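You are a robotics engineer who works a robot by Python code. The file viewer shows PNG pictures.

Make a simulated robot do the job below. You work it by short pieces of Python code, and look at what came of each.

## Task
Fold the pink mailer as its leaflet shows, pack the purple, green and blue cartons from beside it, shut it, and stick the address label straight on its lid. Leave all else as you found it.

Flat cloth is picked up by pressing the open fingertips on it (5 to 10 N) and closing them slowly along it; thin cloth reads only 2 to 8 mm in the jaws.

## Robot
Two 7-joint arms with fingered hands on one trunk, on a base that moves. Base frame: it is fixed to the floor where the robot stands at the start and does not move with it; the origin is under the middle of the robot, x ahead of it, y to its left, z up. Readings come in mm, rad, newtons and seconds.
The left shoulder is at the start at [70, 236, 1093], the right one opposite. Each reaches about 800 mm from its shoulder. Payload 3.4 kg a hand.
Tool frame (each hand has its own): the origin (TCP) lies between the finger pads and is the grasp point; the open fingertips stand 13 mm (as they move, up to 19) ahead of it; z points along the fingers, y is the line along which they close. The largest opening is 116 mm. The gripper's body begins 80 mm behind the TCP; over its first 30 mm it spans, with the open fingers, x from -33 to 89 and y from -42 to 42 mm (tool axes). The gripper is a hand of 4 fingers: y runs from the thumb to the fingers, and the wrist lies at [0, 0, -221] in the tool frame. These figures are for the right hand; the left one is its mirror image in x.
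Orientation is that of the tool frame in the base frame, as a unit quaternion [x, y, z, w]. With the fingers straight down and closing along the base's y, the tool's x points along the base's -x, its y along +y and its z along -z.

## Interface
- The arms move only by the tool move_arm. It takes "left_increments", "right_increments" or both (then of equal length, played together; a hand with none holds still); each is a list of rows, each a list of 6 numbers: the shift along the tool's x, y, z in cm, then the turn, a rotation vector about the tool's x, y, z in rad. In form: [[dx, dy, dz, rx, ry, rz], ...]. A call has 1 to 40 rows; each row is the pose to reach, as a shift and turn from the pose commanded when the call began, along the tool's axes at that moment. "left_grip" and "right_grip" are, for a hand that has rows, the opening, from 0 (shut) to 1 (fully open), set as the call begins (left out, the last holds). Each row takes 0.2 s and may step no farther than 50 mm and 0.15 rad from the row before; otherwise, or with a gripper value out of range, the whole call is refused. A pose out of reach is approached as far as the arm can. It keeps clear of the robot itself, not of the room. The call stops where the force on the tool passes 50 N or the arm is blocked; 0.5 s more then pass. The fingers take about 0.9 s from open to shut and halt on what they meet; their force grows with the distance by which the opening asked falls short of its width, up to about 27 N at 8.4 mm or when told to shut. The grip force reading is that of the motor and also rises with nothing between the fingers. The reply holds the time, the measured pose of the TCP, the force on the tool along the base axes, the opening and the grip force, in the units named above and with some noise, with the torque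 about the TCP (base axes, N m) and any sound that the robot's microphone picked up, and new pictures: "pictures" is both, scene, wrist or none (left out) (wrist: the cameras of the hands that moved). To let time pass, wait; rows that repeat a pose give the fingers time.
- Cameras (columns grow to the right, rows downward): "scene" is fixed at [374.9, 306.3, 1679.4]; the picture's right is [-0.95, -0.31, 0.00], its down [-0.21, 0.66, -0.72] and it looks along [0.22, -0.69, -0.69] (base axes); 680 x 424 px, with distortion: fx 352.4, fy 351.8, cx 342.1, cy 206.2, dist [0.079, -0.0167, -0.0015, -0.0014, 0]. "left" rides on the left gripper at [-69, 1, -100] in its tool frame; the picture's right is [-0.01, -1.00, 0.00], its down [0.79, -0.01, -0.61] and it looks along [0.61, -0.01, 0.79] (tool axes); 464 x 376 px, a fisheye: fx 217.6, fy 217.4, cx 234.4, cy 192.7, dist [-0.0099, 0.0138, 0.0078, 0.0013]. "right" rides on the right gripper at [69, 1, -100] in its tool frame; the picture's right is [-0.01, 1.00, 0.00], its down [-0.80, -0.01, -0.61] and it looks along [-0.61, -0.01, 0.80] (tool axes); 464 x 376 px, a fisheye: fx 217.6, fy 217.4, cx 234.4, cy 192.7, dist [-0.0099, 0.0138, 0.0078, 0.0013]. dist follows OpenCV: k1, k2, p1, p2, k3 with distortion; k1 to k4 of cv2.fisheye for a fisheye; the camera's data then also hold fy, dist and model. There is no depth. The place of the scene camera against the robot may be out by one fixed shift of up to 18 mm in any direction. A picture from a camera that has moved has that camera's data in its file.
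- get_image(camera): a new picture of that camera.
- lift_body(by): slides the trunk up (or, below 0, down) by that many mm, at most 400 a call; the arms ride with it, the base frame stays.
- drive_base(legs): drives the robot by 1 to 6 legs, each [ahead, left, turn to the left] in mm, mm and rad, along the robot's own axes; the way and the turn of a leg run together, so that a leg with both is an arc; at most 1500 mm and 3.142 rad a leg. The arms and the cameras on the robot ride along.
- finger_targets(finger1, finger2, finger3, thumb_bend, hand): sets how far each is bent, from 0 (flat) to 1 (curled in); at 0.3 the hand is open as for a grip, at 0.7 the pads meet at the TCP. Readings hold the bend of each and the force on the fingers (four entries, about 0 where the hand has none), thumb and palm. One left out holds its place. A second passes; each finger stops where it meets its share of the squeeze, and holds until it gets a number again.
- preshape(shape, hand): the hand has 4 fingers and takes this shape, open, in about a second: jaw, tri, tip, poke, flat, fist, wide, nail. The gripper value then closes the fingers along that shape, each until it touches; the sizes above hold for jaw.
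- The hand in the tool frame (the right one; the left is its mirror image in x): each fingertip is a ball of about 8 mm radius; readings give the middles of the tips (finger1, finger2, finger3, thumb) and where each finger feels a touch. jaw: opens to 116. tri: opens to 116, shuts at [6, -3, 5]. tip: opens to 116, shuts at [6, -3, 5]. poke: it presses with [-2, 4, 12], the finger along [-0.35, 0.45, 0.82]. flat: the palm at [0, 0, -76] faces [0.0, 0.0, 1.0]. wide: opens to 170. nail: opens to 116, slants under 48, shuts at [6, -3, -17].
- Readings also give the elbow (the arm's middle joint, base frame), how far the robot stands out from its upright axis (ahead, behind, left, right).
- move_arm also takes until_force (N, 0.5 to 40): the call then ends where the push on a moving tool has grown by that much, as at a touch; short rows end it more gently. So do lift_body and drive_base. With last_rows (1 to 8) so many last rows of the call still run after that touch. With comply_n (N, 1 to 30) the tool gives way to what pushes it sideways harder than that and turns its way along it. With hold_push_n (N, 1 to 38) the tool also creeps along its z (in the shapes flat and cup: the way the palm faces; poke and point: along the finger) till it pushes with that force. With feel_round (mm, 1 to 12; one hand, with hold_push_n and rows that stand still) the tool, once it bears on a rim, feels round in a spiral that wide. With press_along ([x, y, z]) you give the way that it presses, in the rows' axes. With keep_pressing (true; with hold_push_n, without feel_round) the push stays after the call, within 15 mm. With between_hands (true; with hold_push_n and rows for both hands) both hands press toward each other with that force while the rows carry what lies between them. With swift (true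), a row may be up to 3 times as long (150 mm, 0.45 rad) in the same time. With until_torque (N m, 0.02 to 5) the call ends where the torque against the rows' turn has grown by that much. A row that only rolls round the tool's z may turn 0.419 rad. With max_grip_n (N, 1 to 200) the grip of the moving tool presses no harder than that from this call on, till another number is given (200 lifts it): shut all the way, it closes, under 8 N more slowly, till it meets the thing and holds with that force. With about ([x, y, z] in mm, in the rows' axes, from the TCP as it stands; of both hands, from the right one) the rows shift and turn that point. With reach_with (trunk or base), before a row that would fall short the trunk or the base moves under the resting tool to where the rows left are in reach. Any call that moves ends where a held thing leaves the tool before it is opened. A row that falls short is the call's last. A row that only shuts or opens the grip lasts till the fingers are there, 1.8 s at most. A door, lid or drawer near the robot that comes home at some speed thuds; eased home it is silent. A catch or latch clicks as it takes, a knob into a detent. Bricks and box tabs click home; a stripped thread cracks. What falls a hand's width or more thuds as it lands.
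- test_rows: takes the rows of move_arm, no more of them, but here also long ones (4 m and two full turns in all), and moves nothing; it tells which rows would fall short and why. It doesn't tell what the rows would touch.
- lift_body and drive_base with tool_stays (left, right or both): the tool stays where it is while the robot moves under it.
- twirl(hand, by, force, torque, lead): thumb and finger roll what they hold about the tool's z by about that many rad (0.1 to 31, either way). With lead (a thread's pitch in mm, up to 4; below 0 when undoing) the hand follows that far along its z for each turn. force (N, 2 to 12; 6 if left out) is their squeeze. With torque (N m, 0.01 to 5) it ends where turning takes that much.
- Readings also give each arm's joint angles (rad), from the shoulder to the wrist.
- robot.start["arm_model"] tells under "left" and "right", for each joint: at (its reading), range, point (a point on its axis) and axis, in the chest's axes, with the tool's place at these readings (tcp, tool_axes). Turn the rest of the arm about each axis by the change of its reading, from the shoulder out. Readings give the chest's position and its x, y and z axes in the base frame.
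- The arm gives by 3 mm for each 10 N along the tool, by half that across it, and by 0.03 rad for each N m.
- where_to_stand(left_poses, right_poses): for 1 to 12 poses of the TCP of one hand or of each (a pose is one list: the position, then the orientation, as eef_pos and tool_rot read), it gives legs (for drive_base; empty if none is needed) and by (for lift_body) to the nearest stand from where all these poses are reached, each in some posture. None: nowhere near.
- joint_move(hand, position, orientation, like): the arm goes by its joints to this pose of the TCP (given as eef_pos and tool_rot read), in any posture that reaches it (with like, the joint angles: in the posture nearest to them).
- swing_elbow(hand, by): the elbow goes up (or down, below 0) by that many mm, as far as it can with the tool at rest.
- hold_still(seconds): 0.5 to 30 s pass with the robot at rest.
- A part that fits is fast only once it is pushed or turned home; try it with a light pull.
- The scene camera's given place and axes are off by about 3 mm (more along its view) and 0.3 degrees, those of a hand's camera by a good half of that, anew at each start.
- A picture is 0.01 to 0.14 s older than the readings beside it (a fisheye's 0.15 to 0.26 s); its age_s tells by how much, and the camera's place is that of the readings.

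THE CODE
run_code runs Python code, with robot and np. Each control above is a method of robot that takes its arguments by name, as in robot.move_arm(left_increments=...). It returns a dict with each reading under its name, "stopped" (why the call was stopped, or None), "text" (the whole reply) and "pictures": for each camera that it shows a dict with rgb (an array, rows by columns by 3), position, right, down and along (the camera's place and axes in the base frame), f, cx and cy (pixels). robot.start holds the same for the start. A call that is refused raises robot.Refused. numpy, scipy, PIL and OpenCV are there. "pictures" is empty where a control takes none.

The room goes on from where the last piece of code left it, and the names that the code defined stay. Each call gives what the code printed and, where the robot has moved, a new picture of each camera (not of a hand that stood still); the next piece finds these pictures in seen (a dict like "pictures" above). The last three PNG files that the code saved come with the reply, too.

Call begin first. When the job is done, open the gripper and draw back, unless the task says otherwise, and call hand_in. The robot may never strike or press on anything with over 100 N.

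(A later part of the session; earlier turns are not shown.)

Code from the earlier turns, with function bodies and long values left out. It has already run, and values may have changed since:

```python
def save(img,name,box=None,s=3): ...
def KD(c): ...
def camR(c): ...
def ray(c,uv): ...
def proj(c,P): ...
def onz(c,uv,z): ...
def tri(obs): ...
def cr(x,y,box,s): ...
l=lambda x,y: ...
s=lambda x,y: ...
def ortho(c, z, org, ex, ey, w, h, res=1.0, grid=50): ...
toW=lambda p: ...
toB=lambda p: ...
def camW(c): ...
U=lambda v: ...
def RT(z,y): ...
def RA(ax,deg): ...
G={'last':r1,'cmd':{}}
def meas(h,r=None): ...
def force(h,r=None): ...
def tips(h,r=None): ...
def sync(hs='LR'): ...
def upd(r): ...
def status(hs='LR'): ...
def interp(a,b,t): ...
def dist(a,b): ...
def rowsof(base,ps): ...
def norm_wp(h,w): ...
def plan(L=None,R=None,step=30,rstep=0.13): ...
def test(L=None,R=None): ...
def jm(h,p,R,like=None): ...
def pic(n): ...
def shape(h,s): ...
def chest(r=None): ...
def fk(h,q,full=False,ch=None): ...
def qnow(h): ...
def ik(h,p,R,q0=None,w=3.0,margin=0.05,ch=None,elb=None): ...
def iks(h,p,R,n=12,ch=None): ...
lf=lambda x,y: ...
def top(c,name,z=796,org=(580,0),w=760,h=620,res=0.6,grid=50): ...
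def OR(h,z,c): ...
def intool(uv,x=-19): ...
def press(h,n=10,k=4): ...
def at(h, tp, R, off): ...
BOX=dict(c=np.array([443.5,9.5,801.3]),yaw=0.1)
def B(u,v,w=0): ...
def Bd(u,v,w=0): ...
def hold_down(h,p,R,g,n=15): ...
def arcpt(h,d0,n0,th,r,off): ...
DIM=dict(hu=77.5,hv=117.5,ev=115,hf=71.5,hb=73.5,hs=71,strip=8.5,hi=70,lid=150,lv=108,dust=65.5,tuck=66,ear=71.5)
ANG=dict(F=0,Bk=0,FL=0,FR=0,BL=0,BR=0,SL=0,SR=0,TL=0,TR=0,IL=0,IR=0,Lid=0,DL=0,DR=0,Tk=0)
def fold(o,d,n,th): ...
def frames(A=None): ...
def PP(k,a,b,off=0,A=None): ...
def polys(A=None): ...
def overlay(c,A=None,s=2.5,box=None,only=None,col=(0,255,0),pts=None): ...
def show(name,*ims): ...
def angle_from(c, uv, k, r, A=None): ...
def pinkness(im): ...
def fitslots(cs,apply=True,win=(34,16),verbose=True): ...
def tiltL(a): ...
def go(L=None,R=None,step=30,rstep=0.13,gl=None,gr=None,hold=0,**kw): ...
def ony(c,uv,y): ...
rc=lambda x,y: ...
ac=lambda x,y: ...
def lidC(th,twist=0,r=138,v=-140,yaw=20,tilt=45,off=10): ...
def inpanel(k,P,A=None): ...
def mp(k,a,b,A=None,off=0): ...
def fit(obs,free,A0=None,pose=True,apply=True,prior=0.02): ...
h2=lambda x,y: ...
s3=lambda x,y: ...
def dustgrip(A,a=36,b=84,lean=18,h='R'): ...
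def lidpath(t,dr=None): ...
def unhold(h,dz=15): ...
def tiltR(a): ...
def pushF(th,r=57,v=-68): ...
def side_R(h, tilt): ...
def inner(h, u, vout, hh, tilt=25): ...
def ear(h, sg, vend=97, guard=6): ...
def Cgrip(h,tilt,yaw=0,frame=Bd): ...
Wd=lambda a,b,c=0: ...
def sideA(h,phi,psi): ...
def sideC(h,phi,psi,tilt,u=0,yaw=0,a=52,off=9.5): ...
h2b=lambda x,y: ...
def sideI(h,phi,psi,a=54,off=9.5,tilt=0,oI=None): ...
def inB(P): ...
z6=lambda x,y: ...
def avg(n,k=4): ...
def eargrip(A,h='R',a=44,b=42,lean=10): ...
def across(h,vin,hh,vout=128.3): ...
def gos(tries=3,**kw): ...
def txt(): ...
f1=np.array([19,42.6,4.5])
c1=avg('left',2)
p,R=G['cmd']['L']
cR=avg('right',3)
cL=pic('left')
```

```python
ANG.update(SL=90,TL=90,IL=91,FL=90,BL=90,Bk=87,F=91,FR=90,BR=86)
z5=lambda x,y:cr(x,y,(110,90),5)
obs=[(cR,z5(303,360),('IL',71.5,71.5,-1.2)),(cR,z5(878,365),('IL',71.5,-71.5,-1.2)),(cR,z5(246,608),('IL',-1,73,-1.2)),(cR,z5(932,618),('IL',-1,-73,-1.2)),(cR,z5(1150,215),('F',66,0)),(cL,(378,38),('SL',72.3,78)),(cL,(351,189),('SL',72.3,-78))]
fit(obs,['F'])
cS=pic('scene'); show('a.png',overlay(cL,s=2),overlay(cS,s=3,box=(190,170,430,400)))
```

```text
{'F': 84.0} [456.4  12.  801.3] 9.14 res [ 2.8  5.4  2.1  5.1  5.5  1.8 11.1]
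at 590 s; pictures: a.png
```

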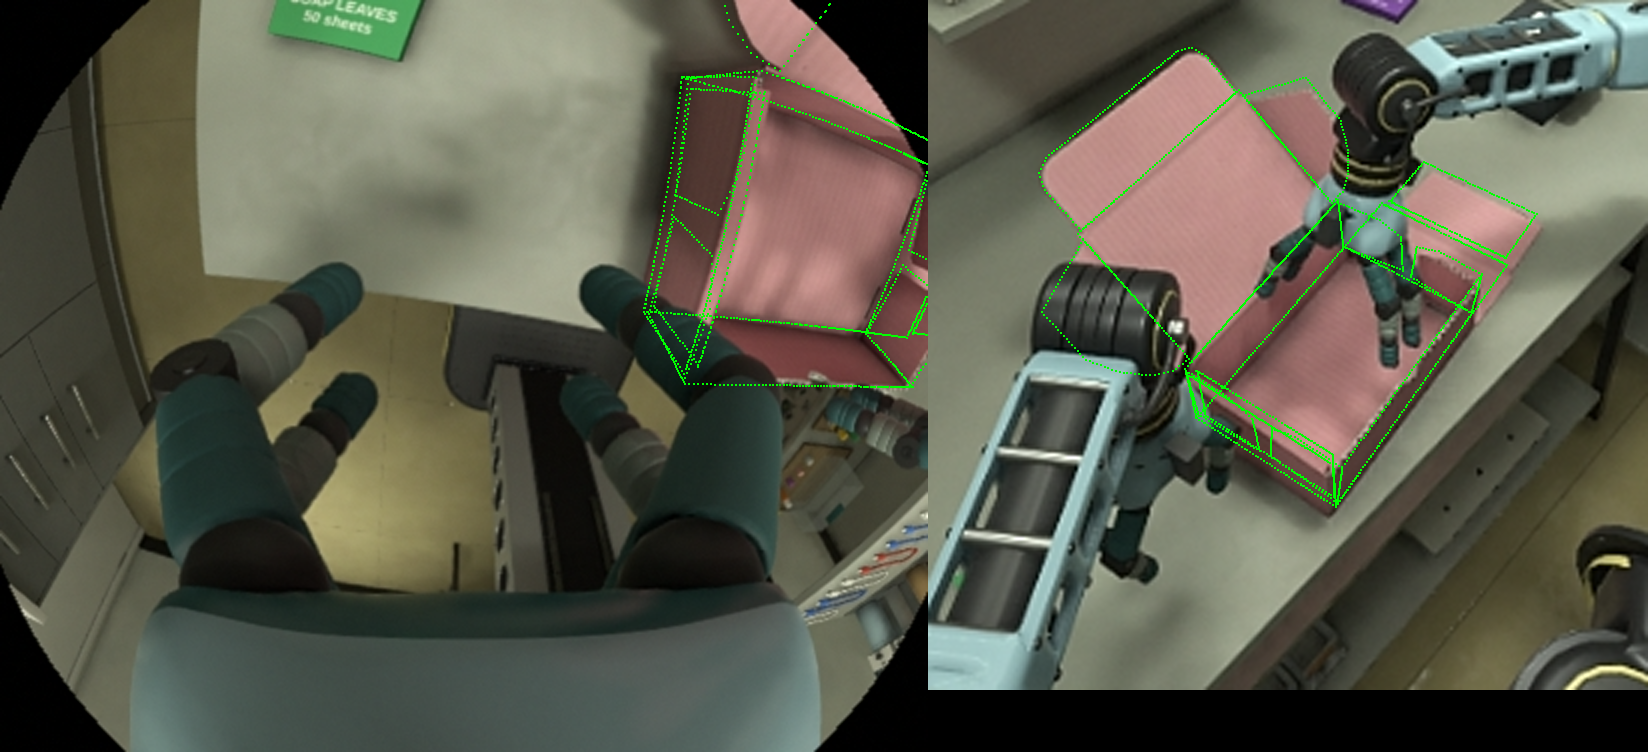

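```python
s4=lambda x,y:cr(x-928,y,(190,170),3)
obs=obs[:6]+[(cS,s4(1542,230),('IR',71.5,-71.5)),(cS,s4(1329,516),('base',-78,120)),(cS,s4(1431,170),('IR',71.5,71.5))]
fit(obs,['F'])
go(R=[(B(0,-150,150),side_R('R',10)),((400,-270,960),OR('R',(0,0,-1),(1,-0.5,0)))])
P=(B(0,115,50),Cgrip('L',0))
go(L=(P[0]+np.array([0,0,70]),P[1]),gl=0.4); go(L=P,step=10,hold=1,until_force=3)
gos(L=P,gl=0,hold=5,max_grip_n=10); status('L')
c_old,y_old=BOX['c'].copy(),BOX['yaw']
BOX['c'][:2]=(427,12); BOX['yaw']=-8
gos(L=(B(0,115,51),Cgrip('L',0)),step=6,rstep=0.03,hold=2); status('L')
gos(L=G['cmd']['L'],gl=0.4,hold=4)
gos(L=(B(0,115,130),Cgrip('L',0)),step=15)
go(L=(B(10,0,150),OR('L',Bd(0.2,0,-1),Bd(1,0))),gl=1,hold=3)
cL=avg('left',2); fitslots([cL],False); show('a.png',overlay(cL,s=3,box=(20,0,464,300)))
```

```text
{'F': 85.3} [451.   16.  801.3] 6.98 res [2.7 2.4 2.2 3.4 0.6 3.3 4.4 0.6 2.3]
L p [436.4 129.9 852.6] z [0.0, 0.0, -1.0] y [-0.12, 0.99, 0.0] F [-0.6 -0.6 -0.1] w 2.5 ff [9.7, 9.8, 8.8, 0.0, 11.1, 0.0] q [1.5, 0.72, -1.74, 1.87, -1.69, 1.38, -0.28] elb [ 289.7  396.2 1132.9] err [-0.6 -0.2  1.3]
L p [444.  127.3 853.4] z [-0.0, 0.0, -1.0] y [0.13, 0.99, 0.0] F [-0.7  1.1 -0.4] w 2.5 ff [10.9, 8.7, 8.3, 0.0, 10.8, 0.0] q [1.5, 0.69, -1.74, 1.84, -1.68, 1.38, -0.55] elb [ 293.6  388.3 1136. ] err [1.  1.4 1.1]
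slots 2 c [434.   13.3] yaw -5.45 res [[1.0, -0.1], [-1.0, 0.1]]
at 609 s; pictures: scene, right, left, a.png
```

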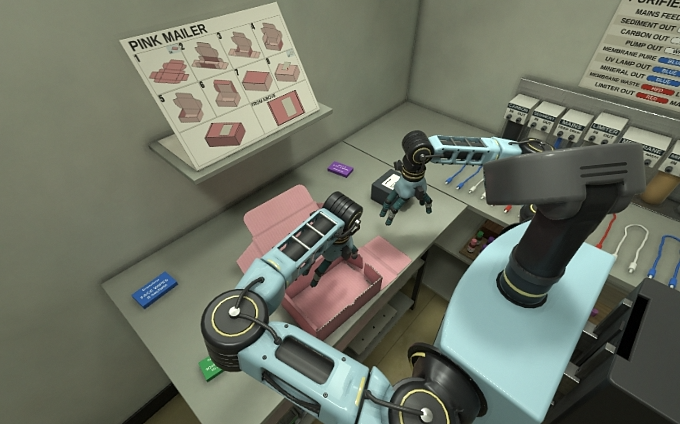

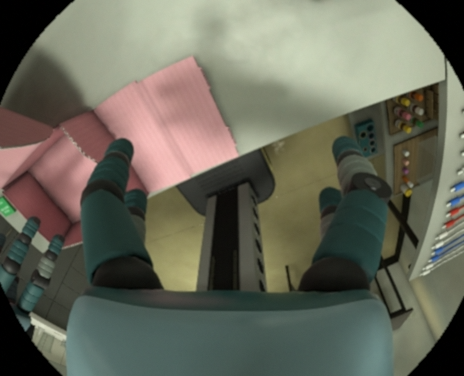

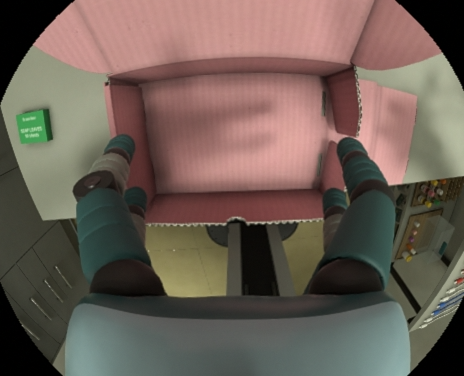

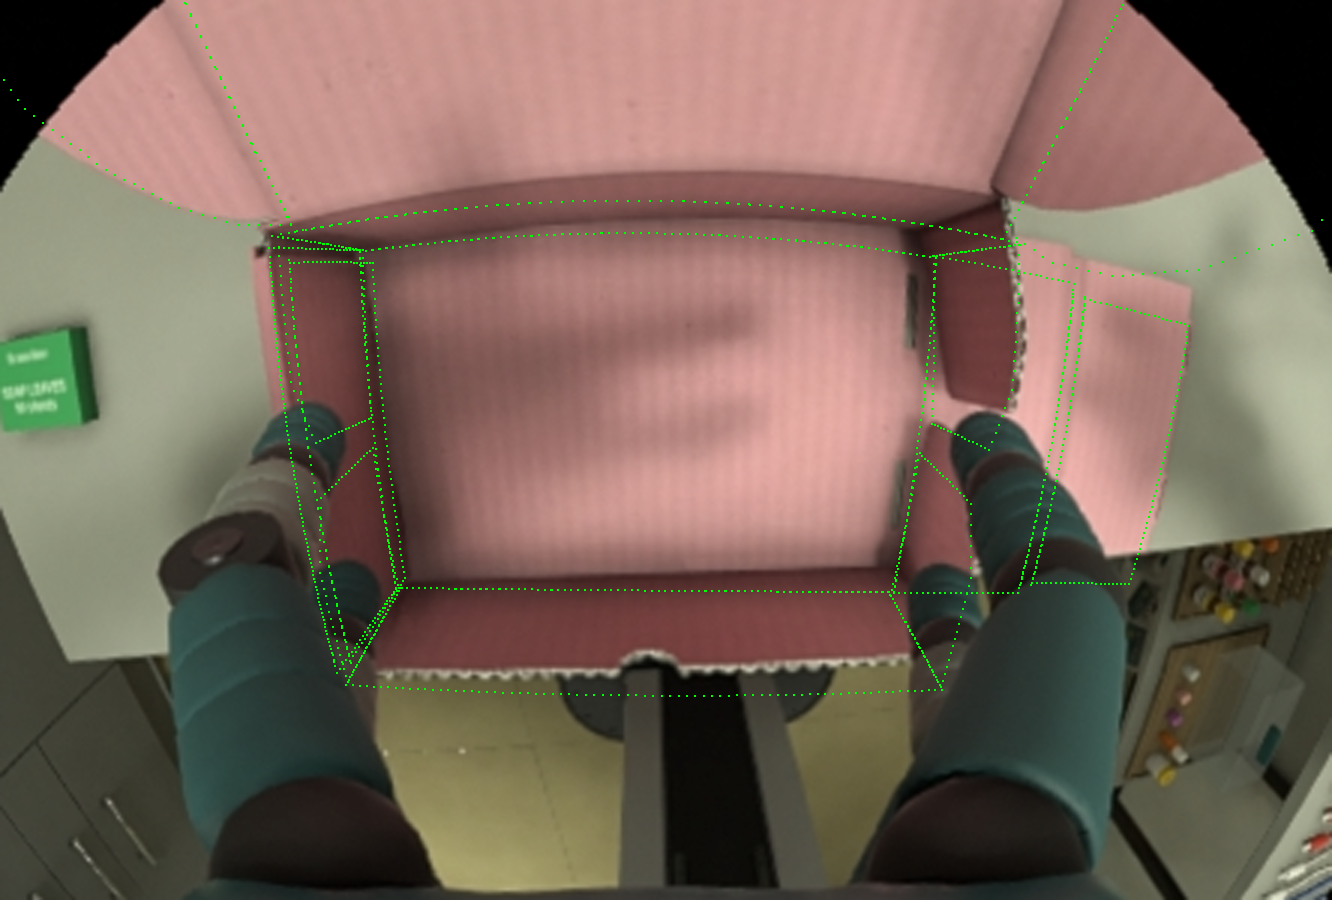

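```python
fitslots([cL]); ANG['F']=90
P=(B(0,115,45),Cgrip('L',0))
go(L=(P[0]+np.array([0,0,75]),P[1]),gl=0.4); go(L=P,step=10,hold=1,until_force=3)
gos(L=P,gl=0,hold=5,max_grip_n=14)
BOX['c'][:2]=(414,13); BOX['yaw']=-6.5
gos(L=(B(0,115,45.5),Cgrip('L',0)),step=5,rstep=0.03,hold=2)
gos(L=G['cmd']['L'],gl=0.4,hold=4)
gos(L=(B(0,115,130),Cgrip('L',0)),step=15)
HSL=OR('L',(0,0,-1),Bd(0,1))
go(L=(B(10,0,150),OR('L',Bd(0.2,0,-1),Bd(1,0))),gl=1,hold=3)
cL=avg('left',2); fitslots([cL]); HSL=OR('L',(0,0,-1),Bd(0,1))
go(L=(B(0,55,130),HSL),gl=0.2,hold=1); go(L=(B(0,55,40),HSL),step=12,until_force=3)
hold_down('L',B(0,55),HSL,0.2,22); sync('R')
go(R=(B(-40,-250,120),OR('R',(0,0,-1),Bd(1,-0.3))),gr=1,hold=3); status()
cR=pic('right'); a=top(cR,None,z=802.5,org=(390,-200),w=300,h=260,res=0.3,grid=20); show('a.png',a,overlay(cL,s=2))
```

```text
slots 2 c [434.   13.3] yaw -5.45 res [[1.0, -0.1], [-1.0, 0.1]]
slots 2 c [414.5  17.3] yaw -5.69 res [[1.4, -0.1], [-1.4, 0.1]]
   STOP stopped in row 6 (left hand): the force on the tool changed by as much as was asked; the c
L p [421.5  71.2 815.5] z [0.0, -0.0, -1.0] y [-0.99, 0.1, -0.0] F [ 0.3  0.5 21.8] w 22.0 ff [10.3, 3.7, 3.5, 0.0, 4.7, 0.0] q [1.35, 0.52, -1.72, 1.78, -1.82, 1.35, 1.19] elb [ 308.7  350.2 1110.4] err [ 0.1 -0.   0.3]
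R p [ 351.5 -226.6  918.2] z [0.0, 0.0, -1.0] y [-0.38, -0.92, -0.0] F [-0.3  0.4 -0.8] w 115.0 ff [0.0, 0.1, 0.0, 0.0, 0.0, 0.1] q [1.15, 1.19, -1.22, 2.31, -1.72, 1.64, -0.09] elb [ 186.3 -481.7 1124.7] err [ 1.6  0.9 -3.1]
at 638 s; pictures: scene, right, left, a.png
```

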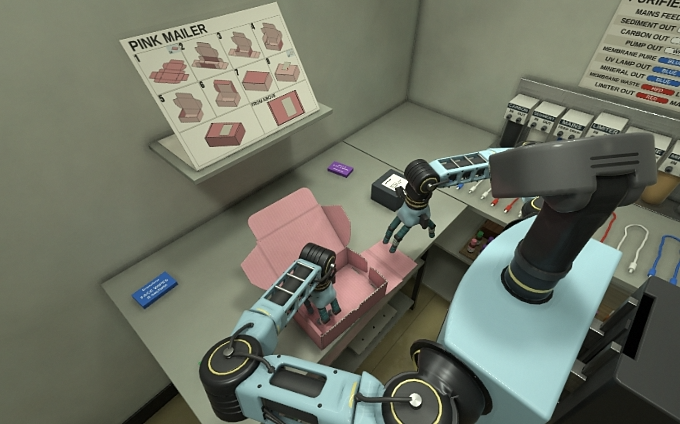

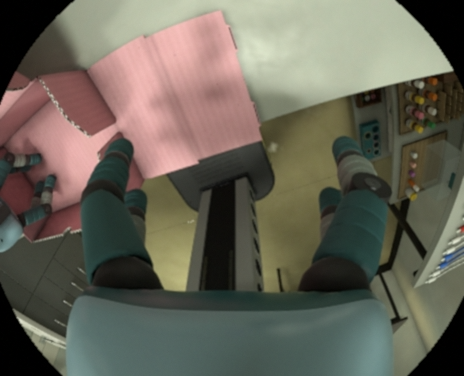

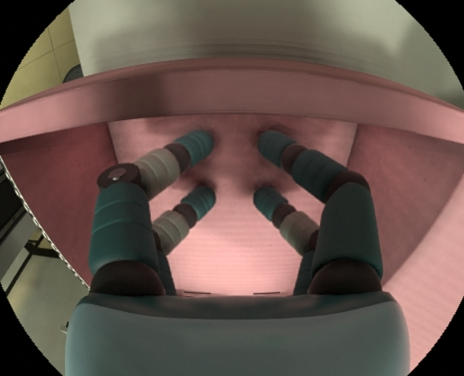

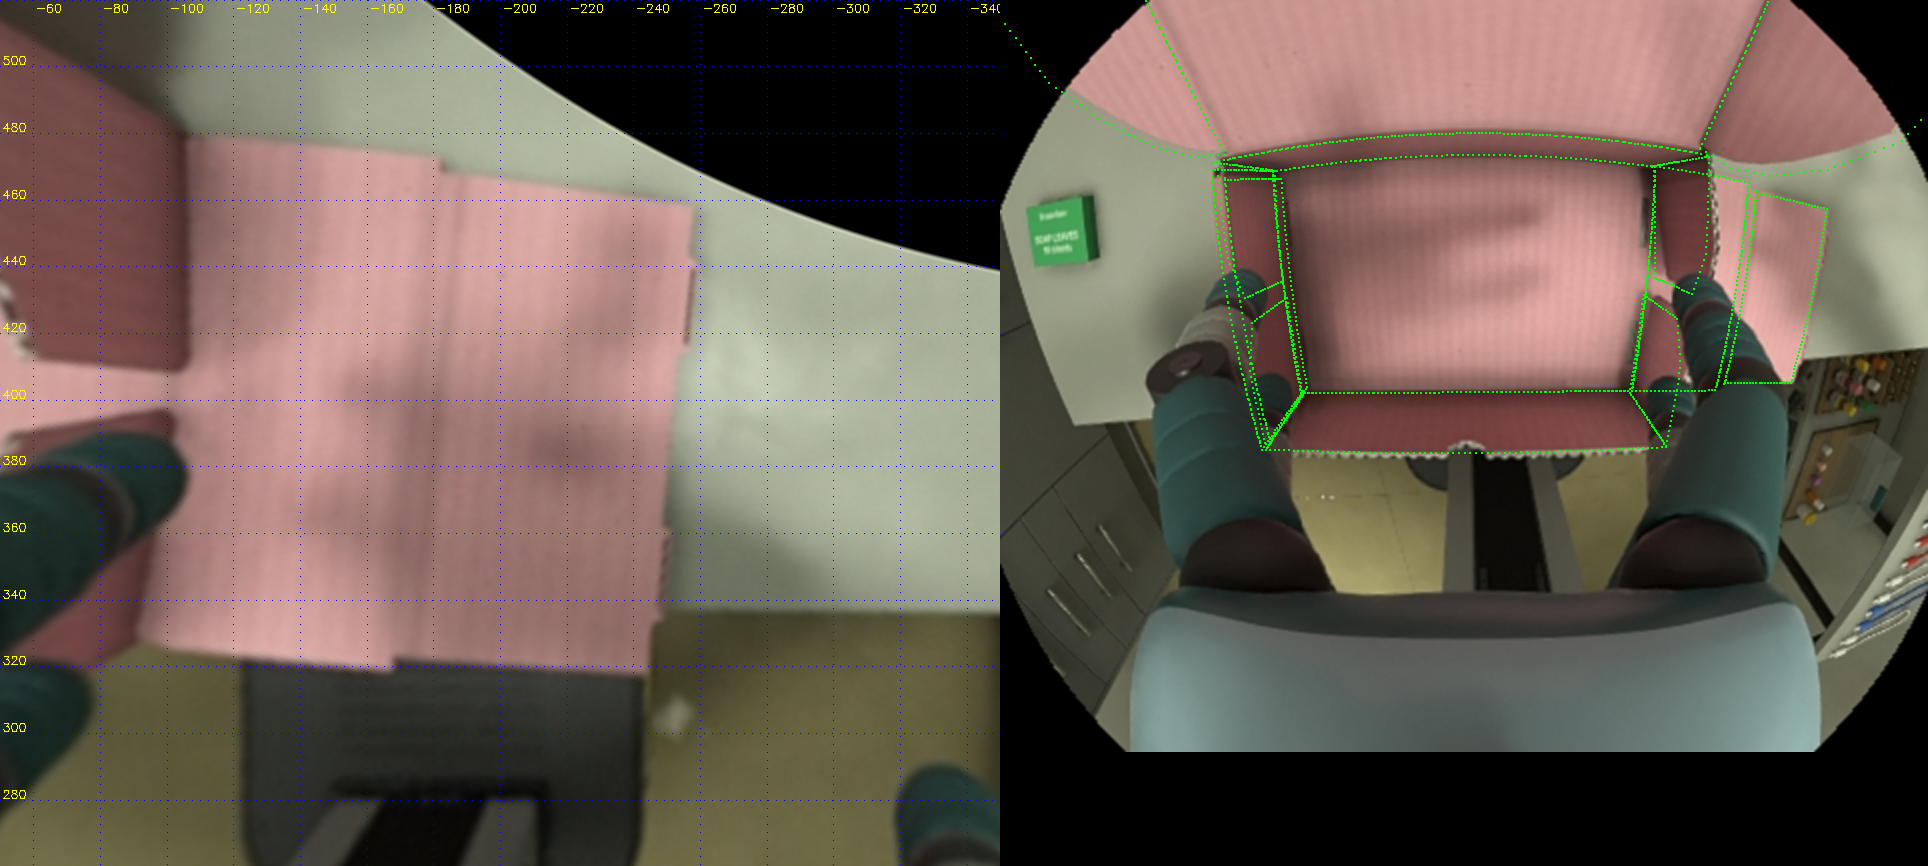

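```python
R0=Cgrip('R',48,38,Wd); lead=f1
R1=RA(Bd(0,1),-6)@Cgrip('R',47,0)
offJ=np.array([0,42.6,4.5])
wp=[at('R',(300,-266,850),R0,lead),at('R',(300,-266,789),R0,lead),at('R',(328,-232,789),R0,lead),at('R',(328,-231,815),R0,lead),at('R',(336,-230,823),Cgrip('R',48,22,Wd),lead),at('R',B(-45,-250,25),R1,lead),at('R',B(0,-250,25),R1,lead)]
test(R=wp+[sideC('R',30,10,44),sideC('R',62,10,40),sideC('R',90,15,34),sideC('R',90,45,26)])
go(R=wp[0],gr=0.6,hold=1)
for i,w in enumerate(wp[1:]):
    r=go(R=w,step=[12,6,4,6,6,6][i],rstep=0.1,hold=1,until_force=3); print(i,force('R'),G['last']['right_finger forces'],tips('R')[0])
    if r['stopped']: break
```

```text
right hand would fall short: row 1, 2 (row 1: joint 4 at its end (1 is at the shoulder); short by 35.0 mm and 0.471 rad; another posture of the arm reaches the last pose; with reach_with the robot looks for a place from which the rows are in reach)
right fingertips at the last pose, as now bent (base frame): [[531.0, -282.0, 877.0], [498.0, -262.0, 876.0], [557.0, -160.0, 935.0], [589.0, -178.0, 934.0]]
   !! right hand out of reach, approached as far as the arm can: row 4 (row 4: joint 4 at its end (1 is at the shoulder); short by 8.0 mm and 0.105 rad)
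   off R 35.1 0.489
   !! right hand out of reach, approached as far as the arm can: row 2 (row 2: joint 4 at its end (1 is at the shoulder); short by 11.0 mm and 0.07 rad)
   off R 72.5 0.431
0 [-1.1 -0.7 -0.4] [0.1, 0.0, 0.0, 0.0, 0.0, 0.1] [ 326.6 -272.3  868.8]
   STOP stopped in row 12 (right hand): the force on the tool changed by as much as was asked; the
1 [-0.   0.8  0.3] [0.5, 0.1, 0.1, 0.0, 0.1, 0.1] [ 329.7 -243.4  813.9]
at 643 s; pictures: scene, right
```

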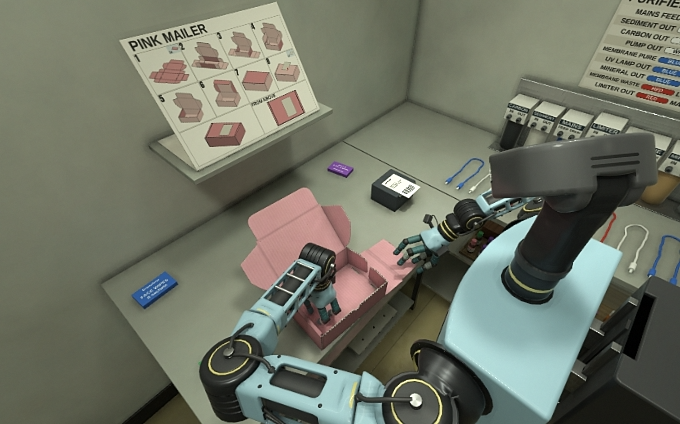

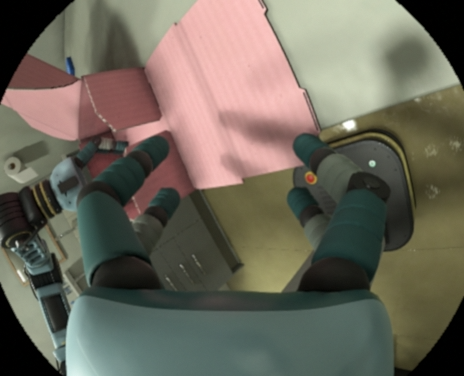

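```python
p,R=G['cmd']['R']; go(R=(p+np.array([0,-10,12]),R),step=6); status('R')
for yw in (30,20,10):
    R0=Cgrip('R',48,yw,Wd)
    wp=[at('R',(320,-272,826),R0,lead),at('R',(318,-272,789),R0,lead),at('R',(327,-232,789),R0,lead)]
    print(yw); test(R=wp)
```

```text
R p [ 330.5 -218.8  855.3] z [0.4, 0.53, -0.75] y [-0.43, -0.61, -0.66] F [-0.3  0.4  0. ] w 68.6 ff [0.1, 0.1, 0.0, 0.0, 0.0, 0.0] q [0.77, 1.75, -1.47, 2.46, -1.89, 0.32, -0.24] elb [  54.4 -510.6 1184. ] err [-0.   0.8 -1.2]
30
every row is in reach
right fingertips at the last pose, as now bent (base frame): [[372.0, -391.0, 788.0], [349.0, -360.0, 788.0], [395.0, -327.0, 851.0], [417.0, -358.0, 852.0]]
20
every row is in reach
right fingertips at the last pose, as now bent (base frame): [[372.0, -391.0, 788.0], [344.0, -365.0, 788.0], [384.0, -324.0, 851.0], [411.0, -350.0, 852.0]]
10
every row is in reach
right fingertips at the last pose, as now bent (base frame): [[372.0, -391.0, 788.0], [340.0, -370.0, 787.0], [372.0, -323.0, 851.0], [403.0, -344.0, 852.0]]
at 644 s; pictures: scene, right
```

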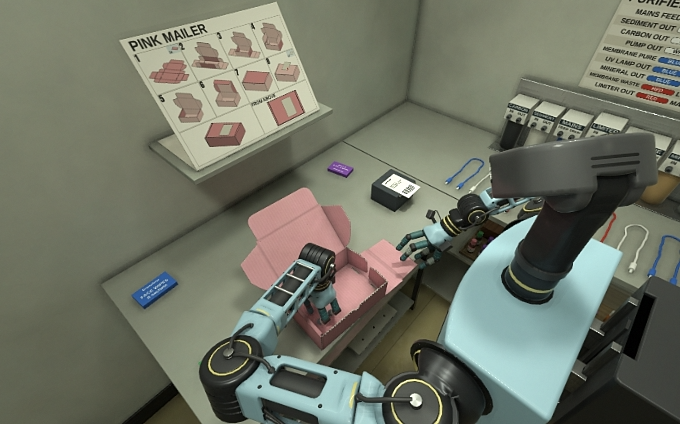

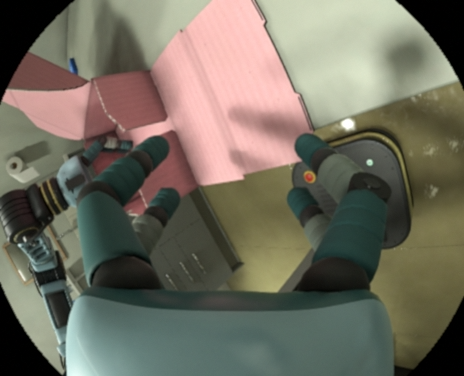

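```python
def bad(r): return bool(r['stopped']) or 'out of reach' in r['text']
R0=Cgrip('R',48,22,Wd)
wp=[at('R',(320,-274,826),R0,lead),at('R',(318,-274,789),R0,lead),at('R',(327,-232,789),R0,lead),at('R',(327,-231,815),R0,lead),at('R',(336,-230,823),Cgrip('R',48,16,Wd),lead),at('R',B(-45,-250,25),R1,lead),at('R',B(0,-250,25),R1,lead)]
for i,w in enumerate(wp):
    r=go(R=w,step=[10,10,6,4,6,6,6][i],rstep=0.1,hold=1,until_force=3); print(i,force('R'),G['last']['right_finger forces'],tips('R')[0])
    if bad(r): break
```

```text
0 [-0.4  0.  -0.1] [0.0, 0.1, 0.0, 0.0, 0.1, 0.0] [ 320.  -274.   822.5]
1 [-0.6  0.7 -0.4] [0.0, 0.0, 0.0, 0.0, 0.1, 0.0] [ 317.7 -272.9  789.2]
2 [-0.9 -0.6  0.7] [0.7, 0.0, 0.1, 0.0, 0.0, 0.1] [ 326.8 -231.2  786.9]
3 [ 0.3 -0.6 -1. ] [0.6, 0.0, 0.0, 0.0, 0.0, 0.0] [ 327.1 -230.7  813.4]
4 [-0.8 -0.2 -0.3] [0.7, 0.1, 0.0, 0.0, 0.0, 0.0] [ 335.5 -229.4  822.2]
5 [-1.  -0.9  0. ] [0.8, 0.0, 0.0, 0.1, 0.0, 0.0] [ 345.  -227.1  825.4]
6 [-1.2 -0.7 -1.7] [0.7, 0.0, 0.1, 0.0, 0.0, 0.0] [ 390.8 -230.5  823.2]
at 658 s; pictures: scene, right
```

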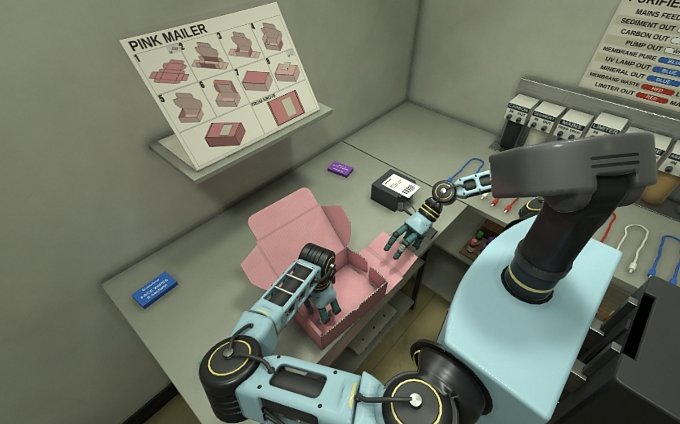

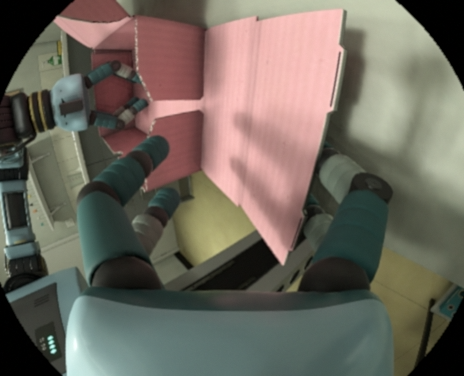

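```python
uo=-12
for ph,ps,t in((18,6,46),(32,8,44),(48,9,42)):
    r=go(R=sideC('R',ph,ps,t,uo),step=8,hold=1,until_force=5); print(ph,force('R'),G['last']['right_finger forces'])
    if bad(r): break
offJ=np.array([0,28.3,4.5]); first=True
if not bad(r):
  for ph,ps,t in((64,11,40),(78,12,37),(90,17,34),(90,28,32),(90,38,30),(90,45,27)):
    r=go(R=sideC('R',ph,ps,t,uo),step=8,hold=1,until_force=6,**({'gr':0.35} if first else {})); first=False
    print(ph,ps,force('R'),force('L'),G['last']['right_finger forces'])
    if bad(r): break
cR=pic('right'); cS=pic('scene'); A=sideA('R',ph,ps); show('a.png',overlay(cR,A,s=2),overlay(cS,A,s=3,box=(190,170,450,400),only=[]))
```

```text
18 [-0.8 -0.1 -0.7] [0.5, 0.2, 0.1, 0.0, 0.0, 0.0]
32 [ 0.5  0.2 -1.2] [0.6, 0.5, 0.0, 0.0, 0.1, 0.0]
48 [0.  0.4 0.4] [0.4, 0.5, 0.0, 0.0, 0.0, 0.1]
64 11 [-0.4 -0.7  0.1] [ 0.9  0.9 21.6] [0.4, 0.5, 0.0, 0.0, 0.1, 0.1]
78 12 [-0.6 -0.6  0. ] [ 1.   0.3 22.5] [0.5, 0.4, 0.0, 0.0, 0.0, 0.0]
90 17 [-0.1 -3.2  1. ] [ 0.9  1.2 21.5] [1.2, 0.9, 0.0, 0.0, 0.1, 0.1]
90 28 [-0.9 -0.9  1.8] [-0.1  0.2 22.1] [1.0, 1.5, 0.0, 0.0, 0.0, 0.1]
90 38 [-0.5 -1.6  1.2] [ 0.5  0.9 21.5] [0.1, 2.0, 0.0, 0.0, 0.0, 0.0]
90 45 [-0.6 -1.3  1. ] [ 0.8  0.9 22.2] [0.0, 1.7, 0.0, 0.0, 0.1, 0.1]
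at 675 s; pictures: scene, right, a.png
```

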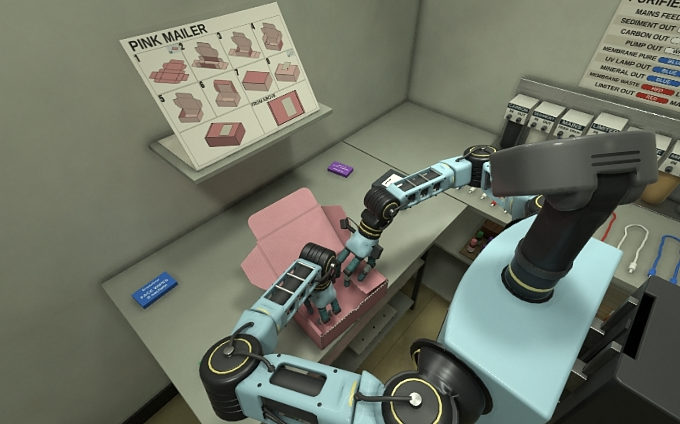

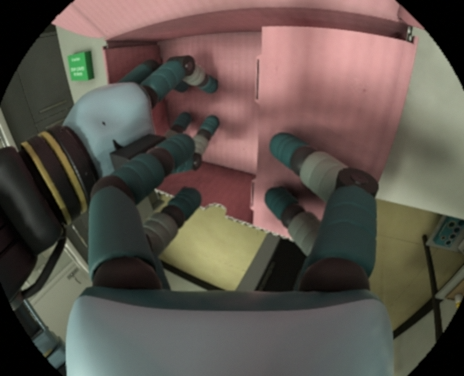

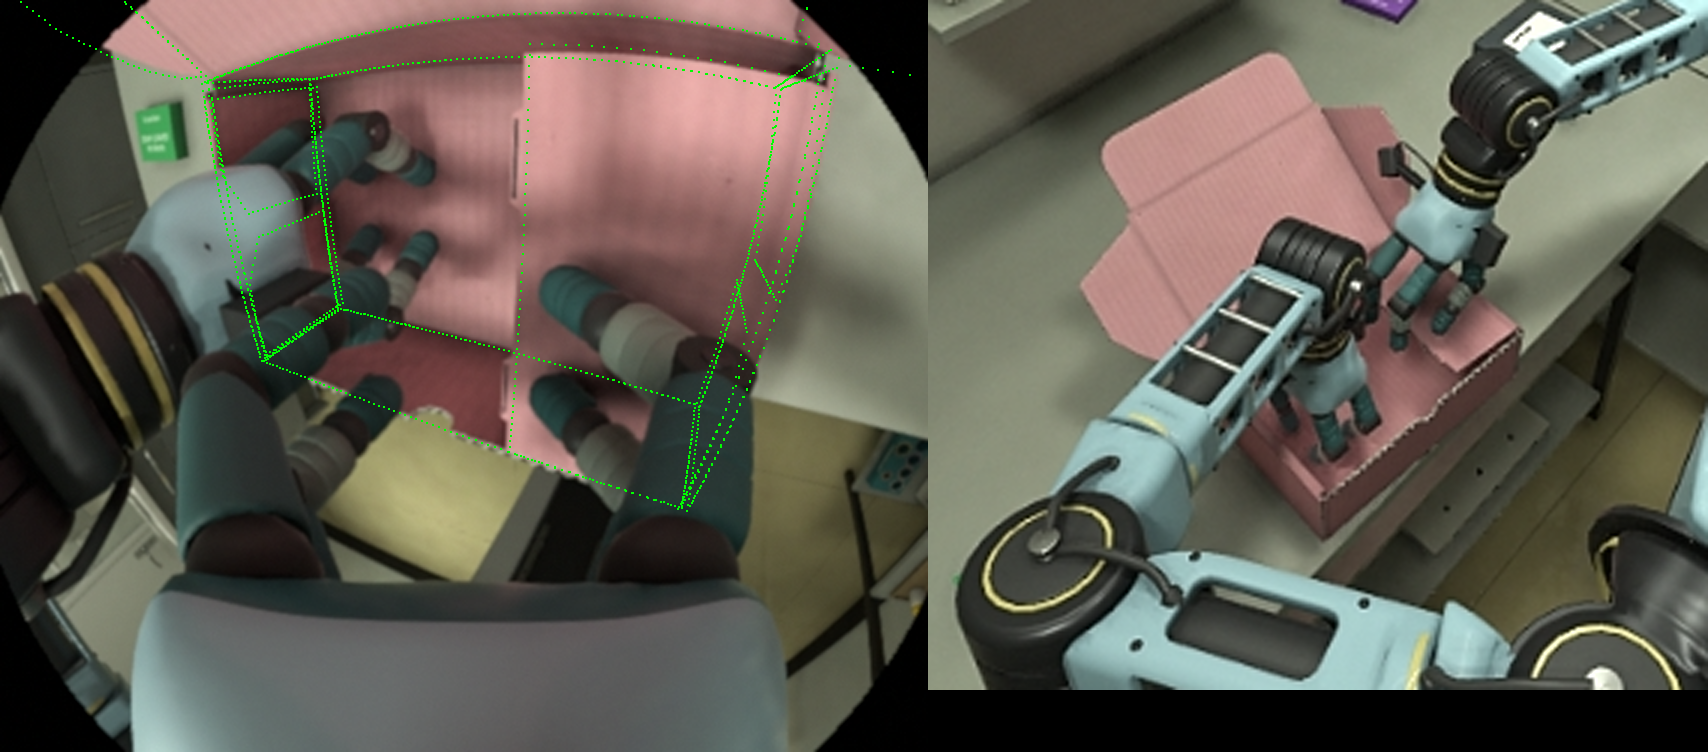

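```python
r=go(R=sideC('R',90,52,22,uo),step=6,hold=1,until_force=5); print(force('R'),G['last']['right_finger forces'])
gos(R=[sideC('R',90,40,26,uo),sideC('R',86,30,30,uo),sideC('R',72,26,32,uo)],step=10,hold=1); print(force('R'),G['last']['right_finger forces'])
ANG.update(SR=66,TR=32,IR=34)
offI=np.array([0,-42.6,4.5])
def sideI(h,phi,psi,a=50,off=9.5,u=0): return at(h,PP('I'+h,a,u,-off,sideA(h,phi,psi)),Cgrip(h,0),offI)
p,R=G['cmd']['R']; P0_=at('R',PP('IR',50,uo,-18),Cgrip('R',0),offI)
wp=[(p+Bd(0,-5,45),R),(P0_[0]+Bd(0,-10,40),P0_[1]),P0_]
test(R=wp+[sideI('R',91,s_,u=uo) for s_ in(38,50,65,80)])
gos(R=wp[0],step=15); r=gos(R=wp[1:],gr=0.6,step=15,hold=1); status('R')
for ph,ps in((78,35),(89,38),(91,46),(91,54),(90,61),(89,67)):
    r=gos(R=sideI('R',ph,ps,u=uo),step=6,hold=1,until_force=6); print(ph,ps,force('R'),force('L'),G['last']['right_finger forces'])
    if bad(r): break
cR=pic('right'); A=sideA('R',ph,ps); show('a.png',overlay(cR,A,s=2.5))
```

```text
[-0.5  1.4  2.2] [0.5, 1.2, 0.1, 0.0, 0.0, 0.0]
[ 0.8  0.1 -0.1] [0.0, 0.1, 0.1, 0.0, 0.0, 0.0]
every row is in reach
right fingertips at the last pose, as now bent (base frame): [[482.0, -338.0, 831.0], [448.0, -320.0, 830.0], [477.0, -271.0, 830.0], [510.0, -290.0, 830.0]]
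R p [ 383.2 -149.8  929.5] z [0.0, 0.0, -1.0] y [-0.1, -1.0, -0.0] F [0.2 0.5 0.4] w 69.0 ff [0.0, 0.0, 0.1, 0.0, 0.1, 0.0] q [1.45, 0.88, -1.51, 2.14, -1.65, 1.59, -0.22] elb [ 261.  -430.4 1148.6] err [-2.5  0.9  1.2]
78 35 [-0.  -0.1  0.2] [ 1.3 -0.5 21.5] [0.0, 0.1, 0.2, 0.0, 0.5, 0.0]
89 38 [-0.8 -0.5  1. ] [-0.  -0.2 21. ] [0.0, 0.0, 0.2, 0.0, 0.7, 0.0]
91 46 [-0.3 -0.9  2.3] [ 1.   0.1 23.1] [0.0, 0.0, 1.3, 0.0, 0.2, 0.1]
91 54 [ 0.1 -0.3  2.8] [ 0.3 -0.6 21.6] [0.0, 0.1, 0.9, 0.0, 0.8, 0.0]
90 61 [ 0.1 -1.3  2.5] [ 0.5  0.  22. ] [0.0, 0.1, 1.0, 0.0, 1.1, 0.0]
89 67 [-0.7  0.6  2.2] [ 0.4 -0.1 22.7] [0.1, 0.0, 1.3, 0.0, 1.0, 0.0]
at 692 s; pictures: scene, right, a.png
```

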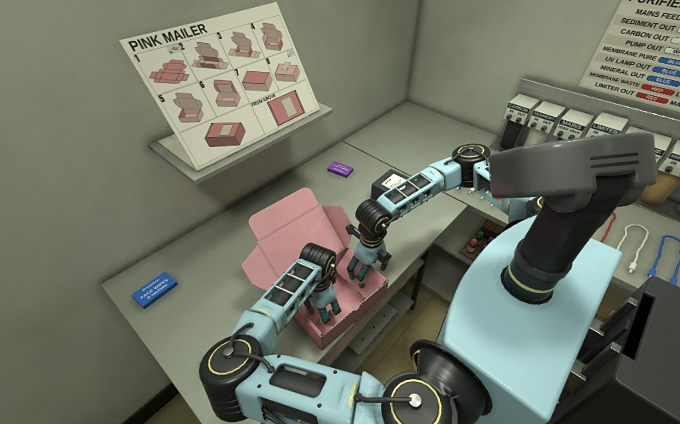

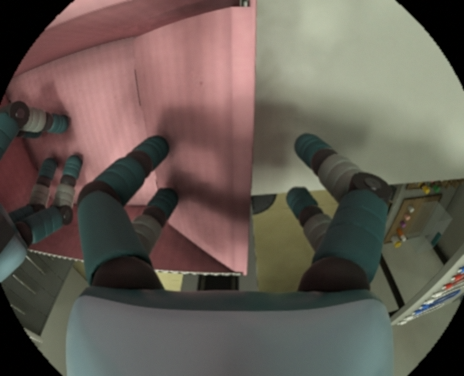

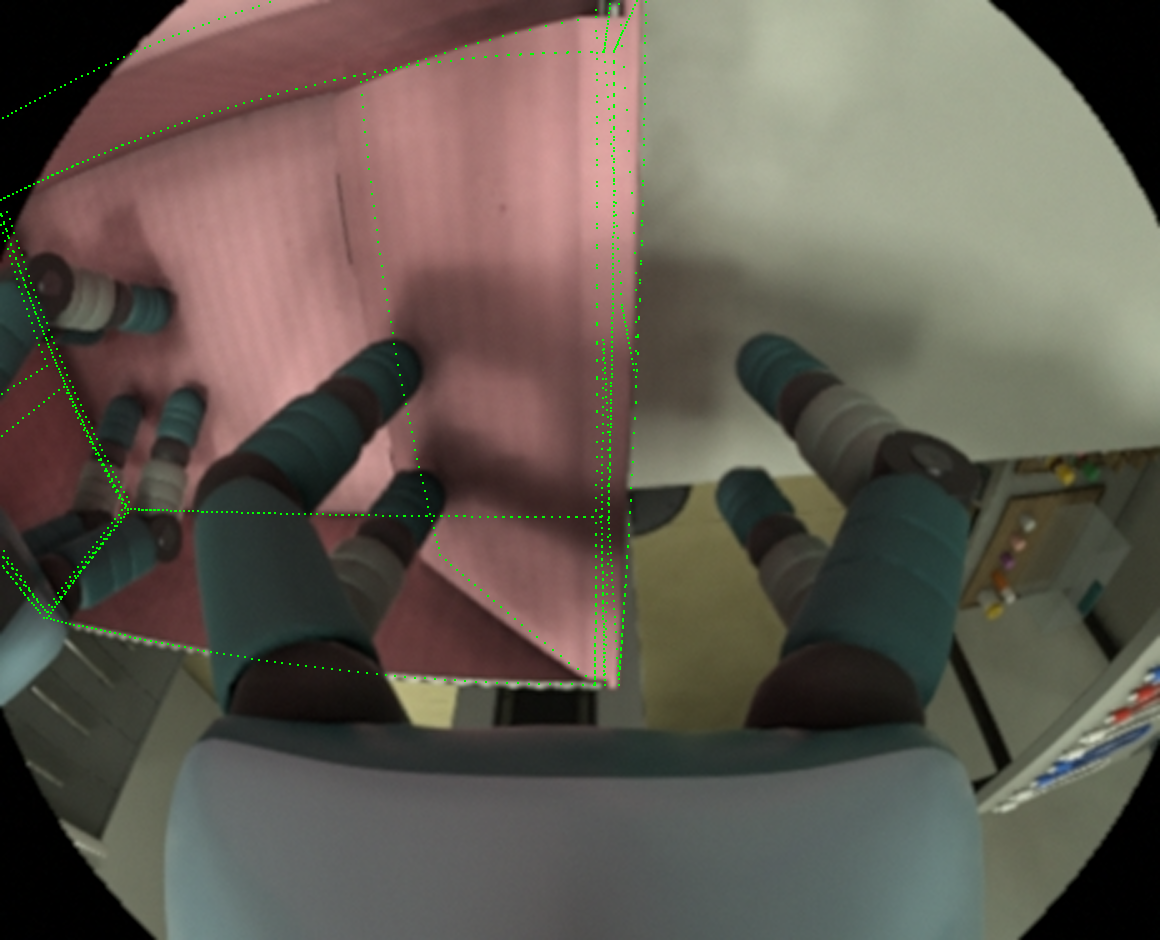

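```python
status()
print(ANG, BOX, DIM)
a=pic('scene'); b=pic('right'); c_=pic('left')
```

```text
L p [421.1  71.  815.5] z [0.01, 0.0, -1.0] y [-1.0, 0.1, -0.01] F [ 0.4 -0.1 22.7] w 22.1 ff [9.9, 3.4, 2.3, 0.0, 6.4, 0.1] q [1.35, 0.52, -1.72, 1.78, -1.82, 1.35, 1.2] elb [ 310.8  346.  1108. ] err [-0.2 -0.2  0.3]
R p [390.7 -93.7 854.2] z [0.0, 0.0, -1.0] y [-0.1, -1.0, -0.0] F [-0.7  0.6  2.2] w 69.2 ff [0.1, 0.0, 1.3, 0.0, 1.0, 0.0] q [1.36, 0.65, -1.64, 1.98, -1.81, 1.45, -0.13] elb [ 294.8 -380.7 1118.1] err [-0.7  0.4  0.3]
{'F': 90, 'Bk': 87, 'FL': 90, 'FR': 90, 'BL': 90, 'BR': 86, 'SL': 90, 'SR': 66, 'TL': 90, 'TR': 32, 'IL': 91, 'IR': 34, 'Lid': -43.5, 'DL': 0, 'DR': 61.9541794383759, 'Tk': 0} {'c': array([414.5,  17.3, 801.3]), 'yaw': np.float64(-5.688483313837227)} {'hu': 77.5, 'hv': 119, 'ev': 116.3, 'hf': 72.5, 'hb': 74.5, 'hs': 72.3, 'strip': 7.3, 'hi': 71.5, 'lid': 150, 'lv': 108, 'dust': 65.5, 'tuck': 66, 'ear': 71.5}
at 692 s; pictures: none, as the robot has not moved
```

```python
import inspect
sc=pic('scene'); rc=pic('right'); lc=pic('left')
A=sideA('R',89,67)
x,y=proj(sc,B(0,0,40))[...,0],proj(sc,B(0,0,40))[...,1]
x=int(np.ravel(x)[0]); y=int(np.ravel(y)[0]); print(x,y)
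box=(max(0,x-110),max(0,y-90),x+110,y+90)
show('a.png',overlay(sc,A,4,box,only=[]),overlay(sc,A,4,box))
show('b.png',overlay(rc,A,2,only=[]),overlay(lc,A,2,only=[]))
print(offI, offJ)
```

```text
336 292
[  0.  -42.6   4.5] [ 0.  28.3  4.5]
at 692 s; pictures: a.png, b.png
```

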